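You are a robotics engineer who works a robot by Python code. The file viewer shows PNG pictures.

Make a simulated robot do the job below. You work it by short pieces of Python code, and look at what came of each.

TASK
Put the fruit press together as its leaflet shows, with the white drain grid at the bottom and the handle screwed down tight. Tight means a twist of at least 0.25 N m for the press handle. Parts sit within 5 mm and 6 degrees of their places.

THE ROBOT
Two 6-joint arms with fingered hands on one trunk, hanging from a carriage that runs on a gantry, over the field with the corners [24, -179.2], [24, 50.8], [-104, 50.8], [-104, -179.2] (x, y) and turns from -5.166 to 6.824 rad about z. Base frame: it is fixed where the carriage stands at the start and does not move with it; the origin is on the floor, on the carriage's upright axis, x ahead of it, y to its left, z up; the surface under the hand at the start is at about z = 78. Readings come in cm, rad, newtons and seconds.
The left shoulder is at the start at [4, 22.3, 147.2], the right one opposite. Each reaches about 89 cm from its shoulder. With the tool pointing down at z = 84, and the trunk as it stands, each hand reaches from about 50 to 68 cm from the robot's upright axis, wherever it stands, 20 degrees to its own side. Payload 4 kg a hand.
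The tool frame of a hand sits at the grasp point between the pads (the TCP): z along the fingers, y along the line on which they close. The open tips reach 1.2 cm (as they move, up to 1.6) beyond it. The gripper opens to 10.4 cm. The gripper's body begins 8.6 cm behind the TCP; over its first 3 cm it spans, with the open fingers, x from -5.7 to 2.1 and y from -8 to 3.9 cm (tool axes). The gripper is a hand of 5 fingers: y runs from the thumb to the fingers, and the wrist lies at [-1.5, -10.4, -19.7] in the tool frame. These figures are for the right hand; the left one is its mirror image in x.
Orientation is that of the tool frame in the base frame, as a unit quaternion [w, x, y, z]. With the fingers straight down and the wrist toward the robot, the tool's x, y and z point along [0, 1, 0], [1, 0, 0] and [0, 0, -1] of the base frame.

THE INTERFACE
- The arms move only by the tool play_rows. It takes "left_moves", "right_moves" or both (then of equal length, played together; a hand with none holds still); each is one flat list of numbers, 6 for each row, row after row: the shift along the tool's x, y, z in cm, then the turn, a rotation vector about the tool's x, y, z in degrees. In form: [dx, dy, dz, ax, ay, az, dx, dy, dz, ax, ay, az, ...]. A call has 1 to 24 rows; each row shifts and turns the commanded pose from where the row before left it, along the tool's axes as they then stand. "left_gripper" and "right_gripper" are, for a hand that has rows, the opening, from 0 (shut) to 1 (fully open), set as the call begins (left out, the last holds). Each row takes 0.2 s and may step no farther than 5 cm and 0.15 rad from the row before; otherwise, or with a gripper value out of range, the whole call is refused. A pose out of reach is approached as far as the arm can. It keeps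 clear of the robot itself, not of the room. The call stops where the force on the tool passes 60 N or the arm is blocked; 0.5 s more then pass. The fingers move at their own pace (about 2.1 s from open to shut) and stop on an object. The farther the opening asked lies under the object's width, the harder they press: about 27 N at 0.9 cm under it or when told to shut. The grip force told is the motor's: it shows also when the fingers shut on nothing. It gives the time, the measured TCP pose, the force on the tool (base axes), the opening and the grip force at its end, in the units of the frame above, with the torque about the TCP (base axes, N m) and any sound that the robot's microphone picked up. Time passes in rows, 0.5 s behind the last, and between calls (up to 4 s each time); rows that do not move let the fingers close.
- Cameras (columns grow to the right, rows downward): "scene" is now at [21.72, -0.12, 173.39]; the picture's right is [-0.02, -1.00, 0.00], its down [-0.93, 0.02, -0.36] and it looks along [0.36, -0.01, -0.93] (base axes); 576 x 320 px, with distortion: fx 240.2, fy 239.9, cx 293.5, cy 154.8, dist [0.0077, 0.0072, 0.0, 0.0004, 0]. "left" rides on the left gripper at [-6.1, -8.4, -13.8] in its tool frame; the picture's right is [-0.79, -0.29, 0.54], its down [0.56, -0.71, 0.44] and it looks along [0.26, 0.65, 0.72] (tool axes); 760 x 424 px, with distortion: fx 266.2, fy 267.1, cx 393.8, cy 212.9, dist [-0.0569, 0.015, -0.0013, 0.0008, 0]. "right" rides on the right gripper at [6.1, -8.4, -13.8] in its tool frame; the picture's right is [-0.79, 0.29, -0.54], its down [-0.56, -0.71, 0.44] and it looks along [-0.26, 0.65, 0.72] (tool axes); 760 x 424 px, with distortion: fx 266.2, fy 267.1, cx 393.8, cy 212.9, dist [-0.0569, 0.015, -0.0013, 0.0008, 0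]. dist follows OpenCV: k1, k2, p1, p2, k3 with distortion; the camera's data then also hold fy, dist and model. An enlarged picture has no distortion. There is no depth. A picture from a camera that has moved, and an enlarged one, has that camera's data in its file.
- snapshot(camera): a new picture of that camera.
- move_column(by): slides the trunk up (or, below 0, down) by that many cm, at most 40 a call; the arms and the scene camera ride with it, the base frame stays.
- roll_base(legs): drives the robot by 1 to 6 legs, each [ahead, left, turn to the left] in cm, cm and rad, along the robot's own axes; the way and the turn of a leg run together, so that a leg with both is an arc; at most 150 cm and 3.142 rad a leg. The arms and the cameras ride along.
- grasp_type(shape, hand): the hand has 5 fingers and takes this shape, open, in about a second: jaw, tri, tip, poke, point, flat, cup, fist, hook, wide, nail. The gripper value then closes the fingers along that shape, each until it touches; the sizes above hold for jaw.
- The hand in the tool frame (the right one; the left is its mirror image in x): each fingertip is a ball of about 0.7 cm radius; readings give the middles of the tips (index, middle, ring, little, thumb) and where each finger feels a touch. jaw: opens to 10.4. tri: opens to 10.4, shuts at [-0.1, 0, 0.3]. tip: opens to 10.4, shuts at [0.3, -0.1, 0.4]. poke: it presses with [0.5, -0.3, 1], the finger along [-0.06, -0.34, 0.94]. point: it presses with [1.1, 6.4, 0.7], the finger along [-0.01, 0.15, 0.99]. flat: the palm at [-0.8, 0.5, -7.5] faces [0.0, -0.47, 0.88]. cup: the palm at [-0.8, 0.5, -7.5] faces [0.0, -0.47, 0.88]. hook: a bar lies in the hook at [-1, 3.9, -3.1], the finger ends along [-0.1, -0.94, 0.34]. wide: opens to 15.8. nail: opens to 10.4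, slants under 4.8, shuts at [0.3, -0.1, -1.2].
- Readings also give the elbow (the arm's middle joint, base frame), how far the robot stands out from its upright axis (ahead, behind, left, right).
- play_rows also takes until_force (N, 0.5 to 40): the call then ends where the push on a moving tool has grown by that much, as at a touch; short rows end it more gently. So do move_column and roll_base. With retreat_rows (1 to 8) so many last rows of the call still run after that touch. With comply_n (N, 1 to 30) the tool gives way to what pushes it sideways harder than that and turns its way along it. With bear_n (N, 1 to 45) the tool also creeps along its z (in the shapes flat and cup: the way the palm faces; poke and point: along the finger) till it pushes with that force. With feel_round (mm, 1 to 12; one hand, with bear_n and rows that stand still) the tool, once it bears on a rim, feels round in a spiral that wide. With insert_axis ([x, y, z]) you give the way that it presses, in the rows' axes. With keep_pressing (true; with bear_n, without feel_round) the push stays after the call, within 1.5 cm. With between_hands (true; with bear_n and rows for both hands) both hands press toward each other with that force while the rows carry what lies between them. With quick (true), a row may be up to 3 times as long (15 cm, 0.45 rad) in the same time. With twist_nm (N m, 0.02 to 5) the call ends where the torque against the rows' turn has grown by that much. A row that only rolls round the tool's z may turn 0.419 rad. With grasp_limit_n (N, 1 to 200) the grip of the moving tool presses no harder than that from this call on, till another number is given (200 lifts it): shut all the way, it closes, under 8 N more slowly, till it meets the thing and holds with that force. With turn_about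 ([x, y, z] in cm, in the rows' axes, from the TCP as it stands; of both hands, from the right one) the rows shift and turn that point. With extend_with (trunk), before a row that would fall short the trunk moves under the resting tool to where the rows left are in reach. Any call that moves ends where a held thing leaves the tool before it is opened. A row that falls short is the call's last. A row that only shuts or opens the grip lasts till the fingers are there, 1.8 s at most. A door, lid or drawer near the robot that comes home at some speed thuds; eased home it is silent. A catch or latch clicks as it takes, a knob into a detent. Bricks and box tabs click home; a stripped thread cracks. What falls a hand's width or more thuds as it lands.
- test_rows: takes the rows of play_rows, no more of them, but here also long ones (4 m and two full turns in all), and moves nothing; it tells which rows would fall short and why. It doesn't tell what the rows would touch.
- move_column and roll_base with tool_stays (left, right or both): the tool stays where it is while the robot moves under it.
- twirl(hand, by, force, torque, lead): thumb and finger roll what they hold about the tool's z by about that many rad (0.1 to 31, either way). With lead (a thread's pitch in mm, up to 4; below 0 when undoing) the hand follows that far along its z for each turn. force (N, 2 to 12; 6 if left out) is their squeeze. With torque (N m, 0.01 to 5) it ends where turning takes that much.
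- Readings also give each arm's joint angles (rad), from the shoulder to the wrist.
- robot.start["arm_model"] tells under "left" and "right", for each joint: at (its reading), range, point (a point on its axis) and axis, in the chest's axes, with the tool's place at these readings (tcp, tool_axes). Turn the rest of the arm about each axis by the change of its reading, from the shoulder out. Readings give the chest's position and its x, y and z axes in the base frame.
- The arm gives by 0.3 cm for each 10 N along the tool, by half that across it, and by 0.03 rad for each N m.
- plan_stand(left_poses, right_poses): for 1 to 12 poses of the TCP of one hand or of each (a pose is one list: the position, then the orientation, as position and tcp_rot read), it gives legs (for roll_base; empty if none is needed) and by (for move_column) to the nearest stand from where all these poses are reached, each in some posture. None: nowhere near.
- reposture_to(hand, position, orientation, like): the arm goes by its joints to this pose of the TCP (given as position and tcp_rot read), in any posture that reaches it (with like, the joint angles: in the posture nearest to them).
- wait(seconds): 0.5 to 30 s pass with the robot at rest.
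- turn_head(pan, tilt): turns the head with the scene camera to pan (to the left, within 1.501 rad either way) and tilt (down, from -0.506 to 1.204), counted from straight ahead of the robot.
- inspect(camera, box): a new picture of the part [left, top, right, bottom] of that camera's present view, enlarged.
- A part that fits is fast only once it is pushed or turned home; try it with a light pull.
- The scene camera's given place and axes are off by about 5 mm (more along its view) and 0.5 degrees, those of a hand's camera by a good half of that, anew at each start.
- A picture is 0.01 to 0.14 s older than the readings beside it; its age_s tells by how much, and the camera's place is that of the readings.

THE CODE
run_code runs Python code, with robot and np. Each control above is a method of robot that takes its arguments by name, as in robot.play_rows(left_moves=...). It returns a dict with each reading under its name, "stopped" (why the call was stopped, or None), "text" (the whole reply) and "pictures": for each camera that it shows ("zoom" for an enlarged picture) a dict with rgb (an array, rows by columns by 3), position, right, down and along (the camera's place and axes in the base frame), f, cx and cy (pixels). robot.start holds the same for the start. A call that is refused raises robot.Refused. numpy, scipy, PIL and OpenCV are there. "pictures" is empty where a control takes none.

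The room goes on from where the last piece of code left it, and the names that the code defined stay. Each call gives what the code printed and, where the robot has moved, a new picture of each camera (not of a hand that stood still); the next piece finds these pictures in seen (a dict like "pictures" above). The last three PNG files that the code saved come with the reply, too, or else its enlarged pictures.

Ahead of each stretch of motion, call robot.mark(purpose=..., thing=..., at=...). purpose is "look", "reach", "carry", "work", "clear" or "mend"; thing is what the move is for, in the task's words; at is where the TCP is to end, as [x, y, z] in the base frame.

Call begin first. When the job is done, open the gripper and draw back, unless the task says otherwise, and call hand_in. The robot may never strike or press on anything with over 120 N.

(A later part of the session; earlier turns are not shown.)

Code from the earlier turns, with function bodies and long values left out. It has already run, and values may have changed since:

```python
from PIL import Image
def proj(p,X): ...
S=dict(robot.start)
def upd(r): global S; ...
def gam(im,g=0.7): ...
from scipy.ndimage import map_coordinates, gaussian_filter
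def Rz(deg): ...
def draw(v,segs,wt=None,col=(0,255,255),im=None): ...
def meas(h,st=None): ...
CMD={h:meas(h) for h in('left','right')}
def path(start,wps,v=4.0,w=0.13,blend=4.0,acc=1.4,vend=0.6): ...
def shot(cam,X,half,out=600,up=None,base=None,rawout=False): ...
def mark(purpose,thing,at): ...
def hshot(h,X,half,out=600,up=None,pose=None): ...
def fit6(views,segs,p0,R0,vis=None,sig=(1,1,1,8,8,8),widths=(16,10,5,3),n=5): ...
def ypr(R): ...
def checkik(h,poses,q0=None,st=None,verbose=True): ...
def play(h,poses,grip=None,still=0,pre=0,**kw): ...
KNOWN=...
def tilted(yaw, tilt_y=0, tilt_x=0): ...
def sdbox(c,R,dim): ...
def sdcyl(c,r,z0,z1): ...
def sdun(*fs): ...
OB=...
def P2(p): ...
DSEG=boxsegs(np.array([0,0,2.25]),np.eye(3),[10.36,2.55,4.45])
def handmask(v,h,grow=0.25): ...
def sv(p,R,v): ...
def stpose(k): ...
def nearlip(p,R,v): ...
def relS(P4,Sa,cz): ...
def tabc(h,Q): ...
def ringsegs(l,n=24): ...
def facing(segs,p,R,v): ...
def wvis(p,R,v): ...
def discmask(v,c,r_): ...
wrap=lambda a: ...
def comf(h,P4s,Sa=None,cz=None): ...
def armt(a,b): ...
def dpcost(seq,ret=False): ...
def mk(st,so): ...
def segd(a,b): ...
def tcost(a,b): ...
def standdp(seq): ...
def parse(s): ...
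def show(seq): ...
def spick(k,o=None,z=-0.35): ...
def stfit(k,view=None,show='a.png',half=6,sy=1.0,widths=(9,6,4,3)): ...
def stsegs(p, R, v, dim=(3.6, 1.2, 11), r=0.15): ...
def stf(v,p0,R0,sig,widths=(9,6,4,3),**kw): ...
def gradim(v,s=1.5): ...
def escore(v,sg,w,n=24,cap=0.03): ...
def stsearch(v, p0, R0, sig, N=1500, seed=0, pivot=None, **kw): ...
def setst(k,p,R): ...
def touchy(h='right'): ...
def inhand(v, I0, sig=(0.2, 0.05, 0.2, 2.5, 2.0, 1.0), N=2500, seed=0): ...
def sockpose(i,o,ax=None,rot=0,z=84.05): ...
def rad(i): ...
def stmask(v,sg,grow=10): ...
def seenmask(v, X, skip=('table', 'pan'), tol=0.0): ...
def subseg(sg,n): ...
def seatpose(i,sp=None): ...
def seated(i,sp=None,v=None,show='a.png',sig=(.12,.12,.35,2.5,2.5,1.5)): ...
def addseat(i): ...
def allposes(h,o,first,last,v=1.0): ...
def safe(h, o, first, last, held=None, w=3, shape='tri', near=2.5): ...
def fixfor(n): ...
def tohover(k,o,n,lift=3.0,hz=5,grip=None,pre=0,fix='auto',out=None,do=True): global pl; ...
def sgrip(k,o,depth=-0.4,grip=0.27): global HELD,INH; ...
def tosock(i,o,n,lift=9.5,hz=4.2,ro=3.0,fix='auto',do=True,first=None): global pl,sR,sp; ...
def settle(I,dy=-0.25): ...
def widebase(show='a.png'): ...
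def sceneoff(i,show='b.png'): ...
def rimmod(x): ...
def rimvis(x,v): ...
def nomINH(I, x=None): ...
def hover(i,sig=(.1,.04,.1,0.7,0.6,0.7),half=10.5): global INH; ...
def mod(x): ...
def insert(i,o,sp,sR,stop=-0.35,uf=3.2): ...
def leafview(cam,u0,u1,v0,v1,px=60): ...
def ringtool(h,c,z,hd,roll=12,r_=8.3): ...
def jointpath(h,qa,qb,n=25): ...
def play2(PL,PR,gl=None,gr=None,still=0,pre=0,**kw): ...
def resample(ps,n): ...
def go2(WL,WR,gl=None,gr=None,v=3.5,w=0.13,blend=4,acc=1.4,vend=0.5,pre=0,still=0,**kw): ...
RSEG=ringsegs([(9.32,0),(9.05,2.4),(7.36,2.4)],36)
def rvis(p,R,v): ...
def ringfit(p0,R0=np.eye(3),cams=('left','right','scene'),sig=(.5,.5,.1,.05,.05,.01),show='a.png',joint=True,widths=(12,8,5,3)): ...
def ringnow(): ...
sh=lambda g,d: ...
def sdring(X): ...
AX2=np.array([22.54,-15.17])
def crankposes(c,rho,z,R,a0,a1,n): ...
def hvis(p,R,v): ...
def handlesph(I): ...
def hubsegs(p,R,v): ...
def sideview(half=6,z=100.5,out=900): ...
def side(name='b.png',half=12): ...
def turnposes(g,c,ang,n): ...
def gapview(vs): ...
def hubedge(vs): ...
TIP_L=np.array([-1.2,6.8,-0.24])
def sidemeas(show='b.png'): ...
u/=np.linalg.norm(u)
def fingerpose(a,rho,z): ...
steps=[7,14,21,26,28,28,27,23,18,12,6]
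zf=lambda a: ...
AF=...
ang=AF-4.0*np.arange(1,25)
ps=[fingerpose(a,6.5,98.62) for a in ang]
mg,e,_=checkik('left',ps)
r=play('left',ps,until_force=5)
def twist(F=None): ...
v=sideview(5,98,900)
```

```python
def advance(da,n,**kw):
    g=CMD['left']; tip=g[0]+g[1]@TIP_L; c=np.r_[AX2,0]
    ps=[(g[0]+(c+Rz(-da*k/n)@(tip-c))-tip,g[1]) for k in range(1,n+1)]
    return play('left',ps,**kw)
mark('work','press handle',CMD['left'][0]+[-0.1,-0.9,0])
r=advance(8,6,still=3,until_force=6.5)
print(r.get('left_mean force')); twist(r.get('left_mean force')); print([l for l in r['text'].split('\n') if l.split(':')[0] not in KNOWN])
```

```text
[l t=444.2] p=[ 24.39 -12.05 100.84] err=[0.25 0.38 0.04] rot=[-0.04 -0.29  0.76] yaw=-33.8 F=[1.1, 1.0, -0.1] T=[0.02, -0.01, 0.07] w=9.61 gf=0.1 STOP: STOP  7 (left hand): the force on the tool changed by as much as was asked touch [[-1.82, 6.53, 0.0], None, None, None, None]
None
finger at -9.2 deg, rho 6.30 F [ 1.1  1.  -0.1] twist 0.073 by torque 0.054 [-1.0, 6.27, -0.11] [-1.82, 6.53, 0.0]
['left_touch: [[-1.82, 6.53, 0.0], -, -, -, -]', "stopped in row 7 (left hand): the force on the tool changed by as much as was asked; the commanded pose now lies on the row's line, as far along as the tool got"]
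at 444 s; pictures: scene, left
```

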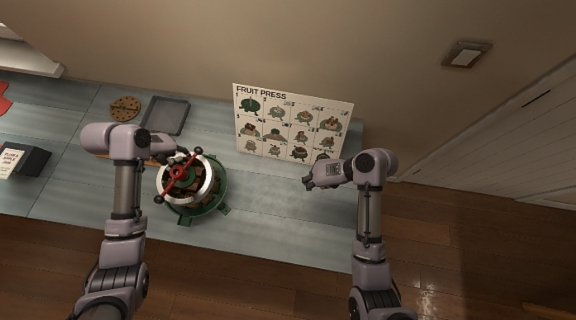

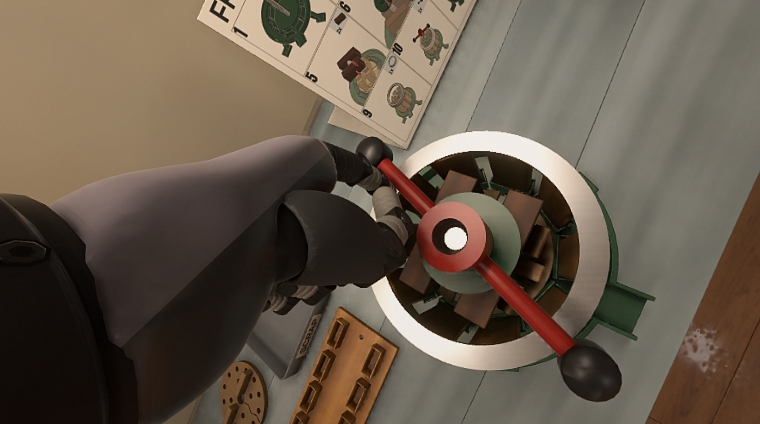

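```python
def handleangle():
    v=shot('scene',np.r_[AX2,98.7],12,900); a=np.radians(np.arange(130,190,0.25)); im=v['rgb'].astype(float); red=(im[...,0]-(im[...,1]+im[...,2])/2)/(im.sum(2)+20); sc=[]
    for t in a:
        e=np.array([np.cos(t),np.sin(t),0]); n=np.array([-e[1],e[0],0]); X=np.array([np.r_[AX2,98.7]+r_*e+o*n for r_ in np.arange(4,8,.25) for o in np.arange(-.6,.61,.1)]); uv=proj(v,X); sc.append(map_coordinates(red,[uv[:,1],uv[:,0]],order=1).mean())
    return np.degrees(a[int(np.argmax(gaussian_filter(np.array(sc),3)))])
a0=handleangle()
mark('work','press handle',CMD['left'][0]+[-0.05,-0.4,0])
r=advance(3.6,3,still=4)
print(r.get('left_mean force')); twist(r.get('left_mean force')); print(a0,handleangle(),[l for l in r['text'].split('\n') if l.split(':')[0] not in KNOWN])
```

```text
[l t=445.8] p=[ 24.36 -12.24 100.98] err=[0.08 0.22 0.14] rot=[ 0.42 -0.23  0.33] yaw=-33.3 F=[2.8, 5.2, -0.3] T=[0.1, -0.08, 0.39] w=9.61 gf=0.0 touch [[-1.61, 6.62, -0.02], None, None, None, None]
[3.51, 5.07, -0.6]
finger at -11.3 deg, rho 6.23 F [ 3.51  5.07 -0.6 ] twist 0.353 by torque 0.379 [-1.11, 6.22, -0.07] [-1.61, 6.62, -0.02]
159.5 159.0 ['left_touch: [[-1.61, 6.62, -0.02], -, -, -, -]']
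at 446 s; pictures: scene, 1485_zoom.png, 1486_zoom.png, 1487_zoom.png
```

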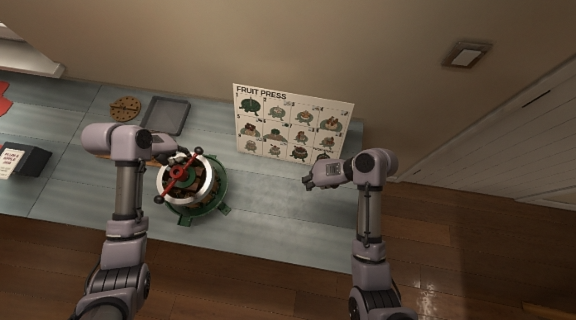

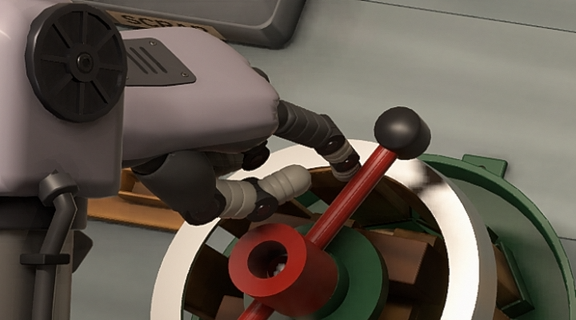

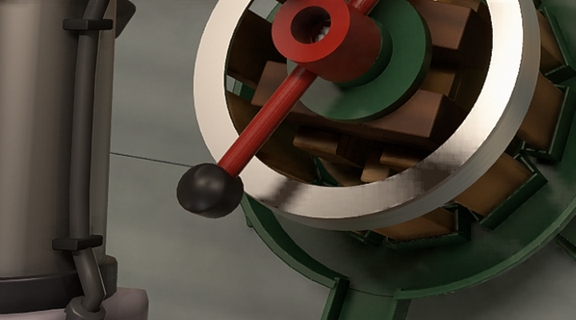

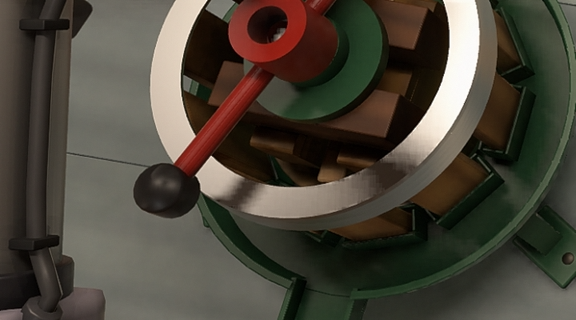

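```python
c0=CMD['left']; cr=CMD['right']
WL=[(c0[0]+[0.35,1.2,0.5],c0[1]),(c0[0]+[0.3,2.2,6.0],c0[1]),(c0[0]+[-4,16,8.5],tilted(-25,0,-5))]
a=path(c0,WL,v=3,blend=2,acc=1.0); mg,e,_=checkik('left',a)
tips=np.array([p+R@np.array(S['left_fingertips'][k]) for p,R in a for k in(0,4)]); H_=sdun(sdcyl(AX2,2.0,97.1,101.3),sdbox(np.r_[AX2,98.7],Rz(159),[21.8,1.2,1.2])); print((H_(tips)-0.7).round(1)[:16],len(a))
if e<.1:
    mark('clear','press handle',a[-1][0]); r=play2(a,[cr]*len(a),gl=1.0,gr=1.0)
    print('handle angle',handleangle())
    vs=shot('scene',np.r_[AX2,91],14,1000); vr=hshot('right',np.r_[AX2,91],15,1000,up=[0,0,1.]); vl=hshot('left',np.r_[AX2,91],15,1000,up=[0,0,1.])
    Image.fromarray(gam(vs['rgb'],.6)).save('a.png'); Image.fromarray(np.hstack([gam(vr['rgb'],.6),gam(vl['rgb'],.6)])).resize((1700,850)).save('b.png')
```

```text
ik: margin 0.26 err 0.00 maxstep 0.14 [ 0.09  1.05  0.    1.56  1.39 -1.21 -0.67]
[ 0.4  1.9  1.7  3.3  4.1  5.6  5.3  7.3  6.5  8.7  8.4 10.5 10.6 12.7 12.5 14.5] 10
[l t=448.2] p=[ 20.52   3.56 109.39] err=[0.24 0.02 0.05] rot=[-0.2 -0.1 -0.3] F=[0.9, 0.4, 1.0] T=[0.03, 0.01, -0.02] w=0.0 gf=0.1 touch=None
[r t=448.2] p=[ 25.3  -58.97  99.35] err=[ 0.05  0.02 -0.05] rot=[ 0.  0. -0.] F=[-0.3, 0.1, -0.1] T=[0.02, 0.03, 0.02] w=9.72 gf=0.0 touch=None
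handle angle 159.25
at 464 s; pictures: scene, right, left, a.png, b.png
```

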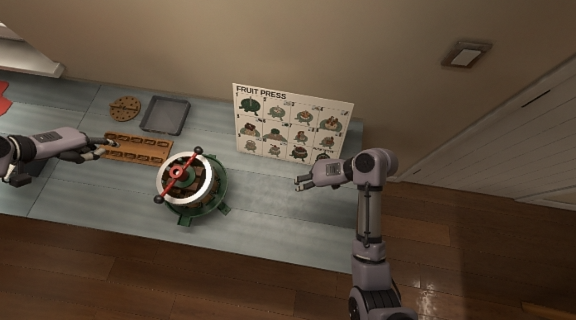

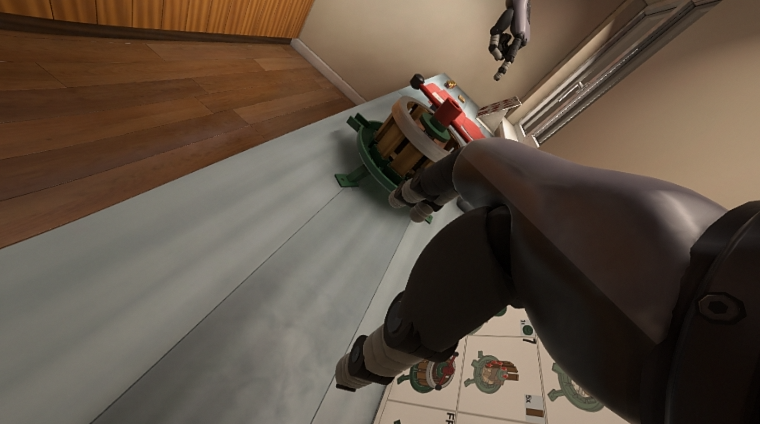

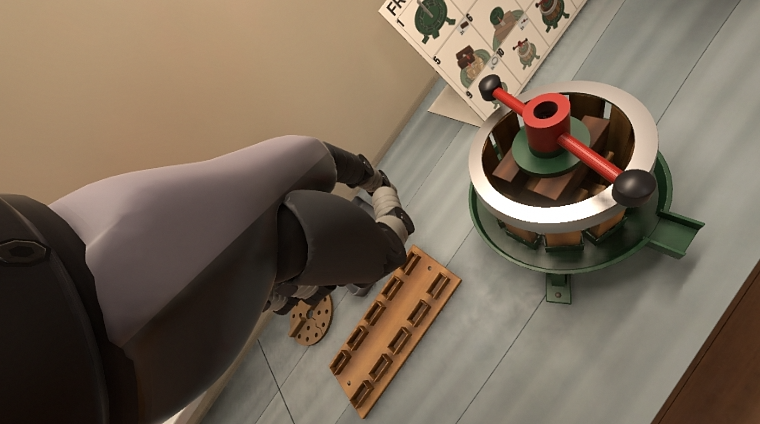

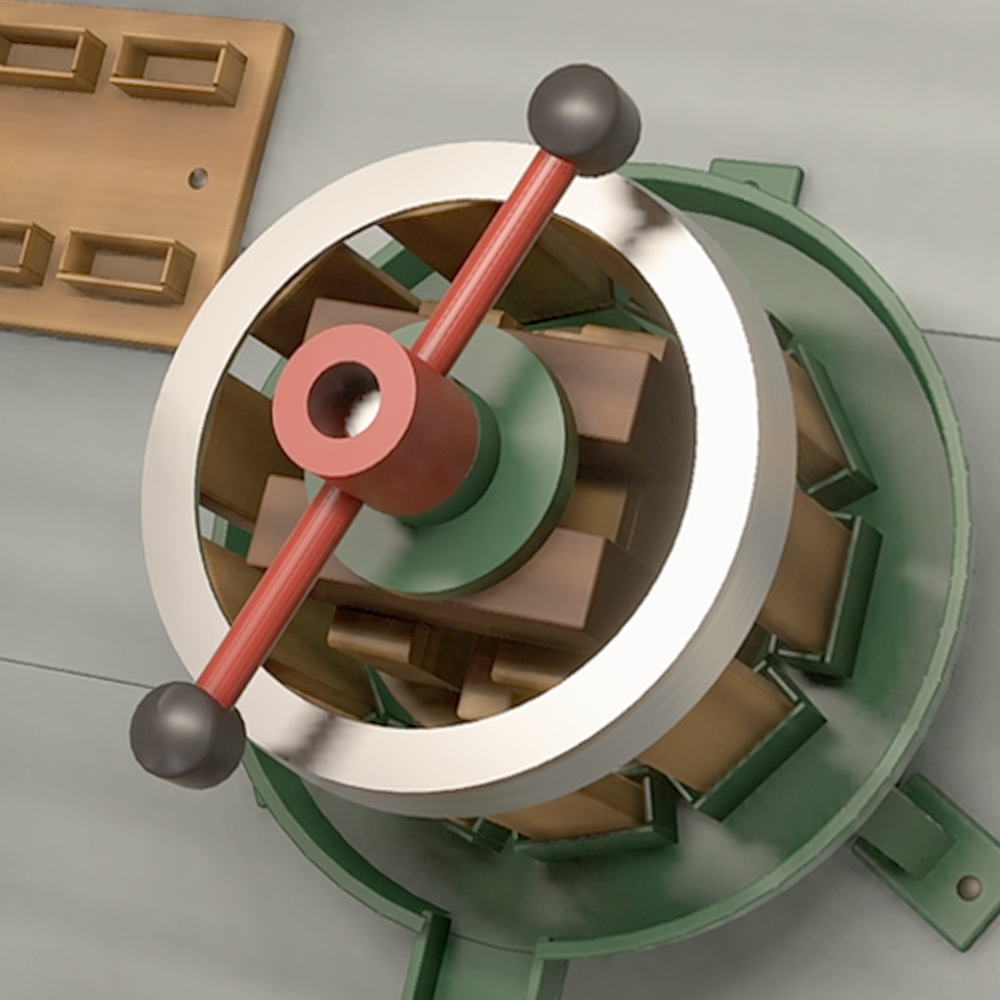

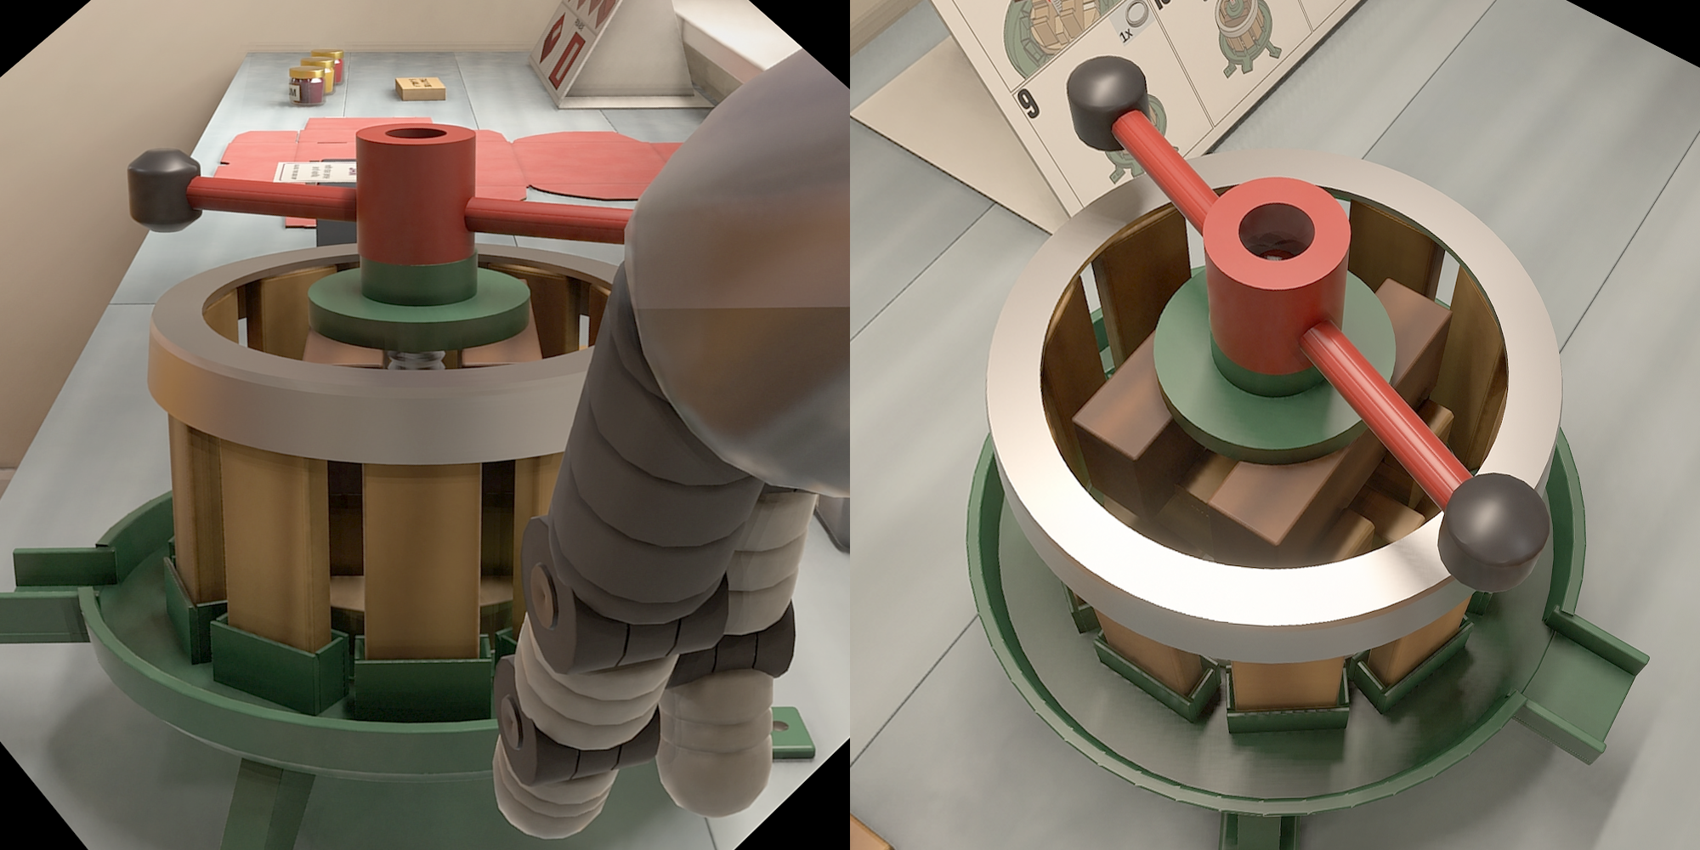

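```python
vs=shot('scene',np.r_[AX2,94],9,900); vl=hshot('left',np.r_[AX2,94],9,900); vl['mask']&=handmask(vl,'left')
OB['handle']=H_; D2=subseg(DSEG[DSEG.min(1)[:,2]>4],6); ims=[]
for v in(vs,vl):
    sp,sR=fit6([v],RSEG,np.r_[AX2,93.05],np.eye(3),rvis,sig=(.4,.4,.3,1,1,.01),widths=(14,8,5,3)); print(v['cam'],'ring',sp.round(2),ypr(sR)[1:]); sg=[]
    for nm,c in(('far',[25.2,-15.05,90.27]),('near',[19.98,-15.05,90.27])):
        R0=Rz(-91.7); X=D2.mean(1)@R0.T+c; ok=seenmask(v,X+[0,0,.15],skip=('table','pan','blkF','blkN'))
        p,R=fit6([v],D2[ok],np.array(c),R0,sig=(.4,.4,.05,.01,.01,3),widths=(14,9,5,3)); print('  ',nm,(p-sp*[1,1,0]).round(2),ypr(R)[0]); sg.append(D2[ok]@R.T+p)
    ims.append(gam(draw(v,np.vstack(sg)),.6))
Image.fromarray(np.hstack(ims)).resize((1500,750)).save('a.png')
print(S['left_width'],S['right_width'],S['left_shape'])
```

```text
scene ring [ 22.55 -15.16  92.89] [-0.07  0.06]
   far [ 2.72  0.09 90.27] -91.83
   near [-2.41  0.13 90.24] -91.23
left ring [ 22.53 -15.1   93.1 ] [ 0.06 -0.29]
   far [ 2.85 -0.01 90.28] -90.56
   near [-2.35 -0.01 90.24] -90.95
0.0 9.72 point
at 471 s; pictures: a.png
```

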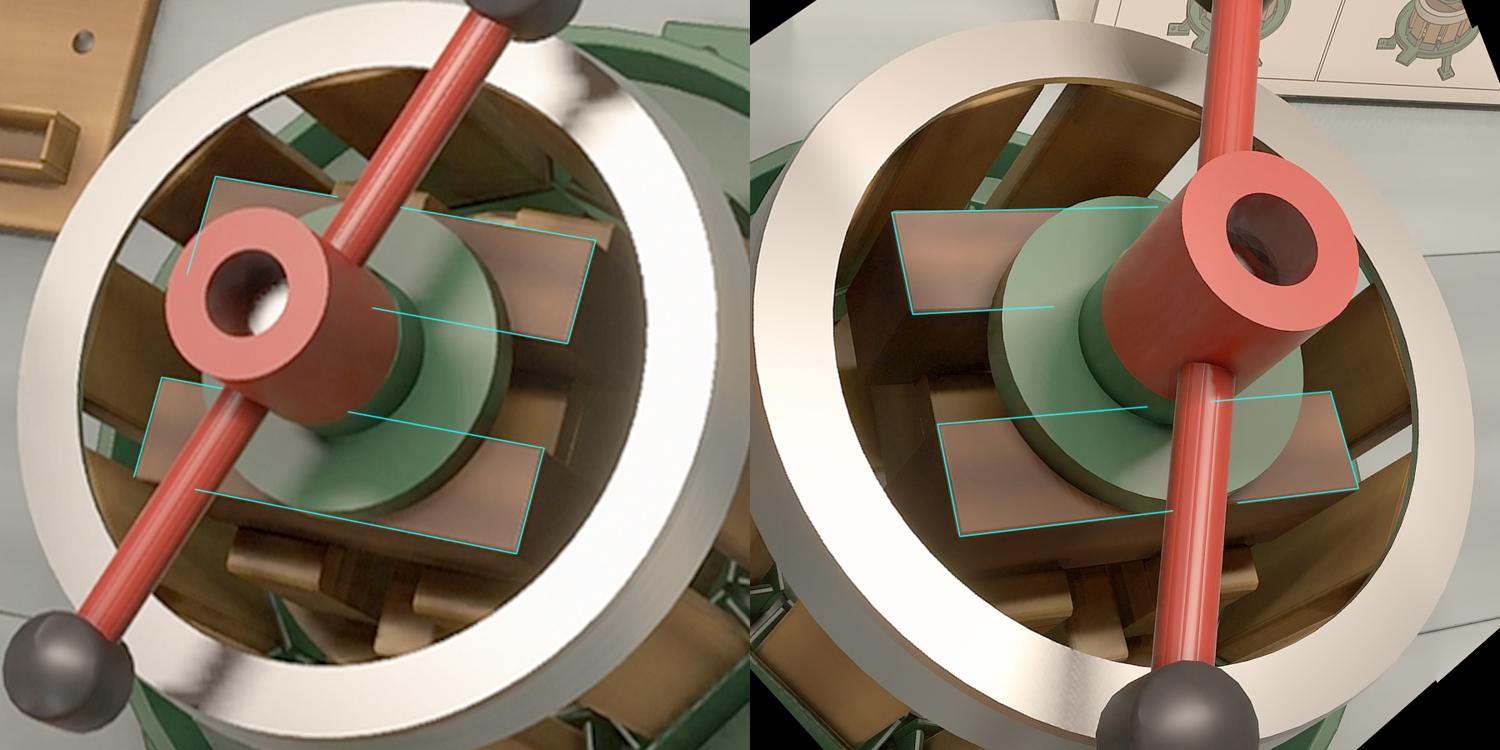

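```python
mark('clear','press handle',CMD['left'][0])
r=upd(robot.grasp_type(shape='jaw',hand='left')); print(r['stopped'],S['left_width'],S['right_width'],S['left_contact_force'],S['right_contact_force'])
print(handleangle()); v=robot.snapshot(camera='scene'); Image.fromarray(gam(shot('scene',[25,0,80],55,1000)['rgb'],.7)).save('a.png')
```

```text
None 9.51 9.72 [-0.3, 0.7, -0.1] [0.4, -0.8, -0.4]
159.25
at 482 s; pictures: scene, left, a.png
```

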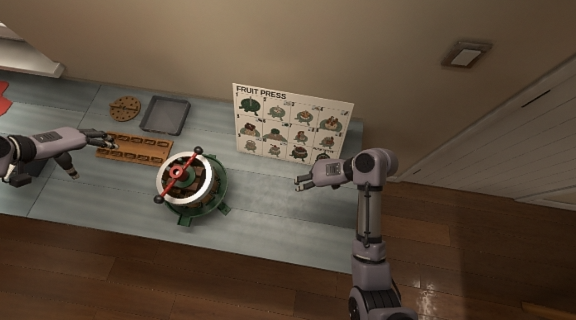

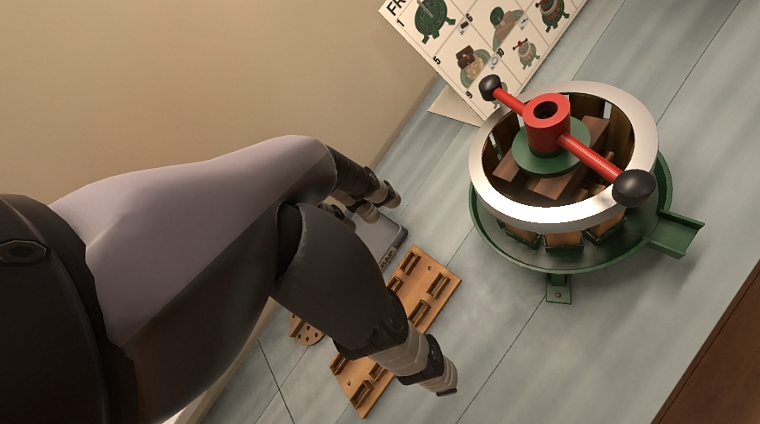

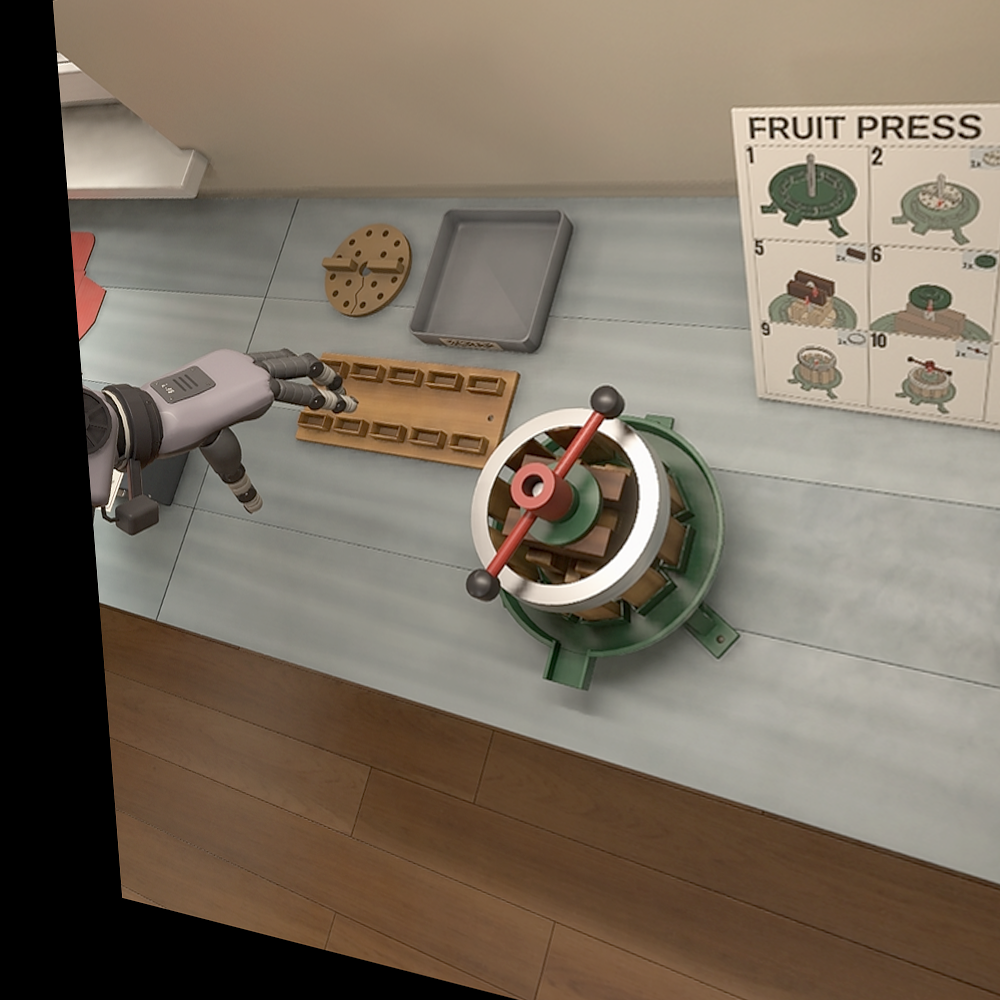

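Request:
hand_in()

```text
Handed in.
```

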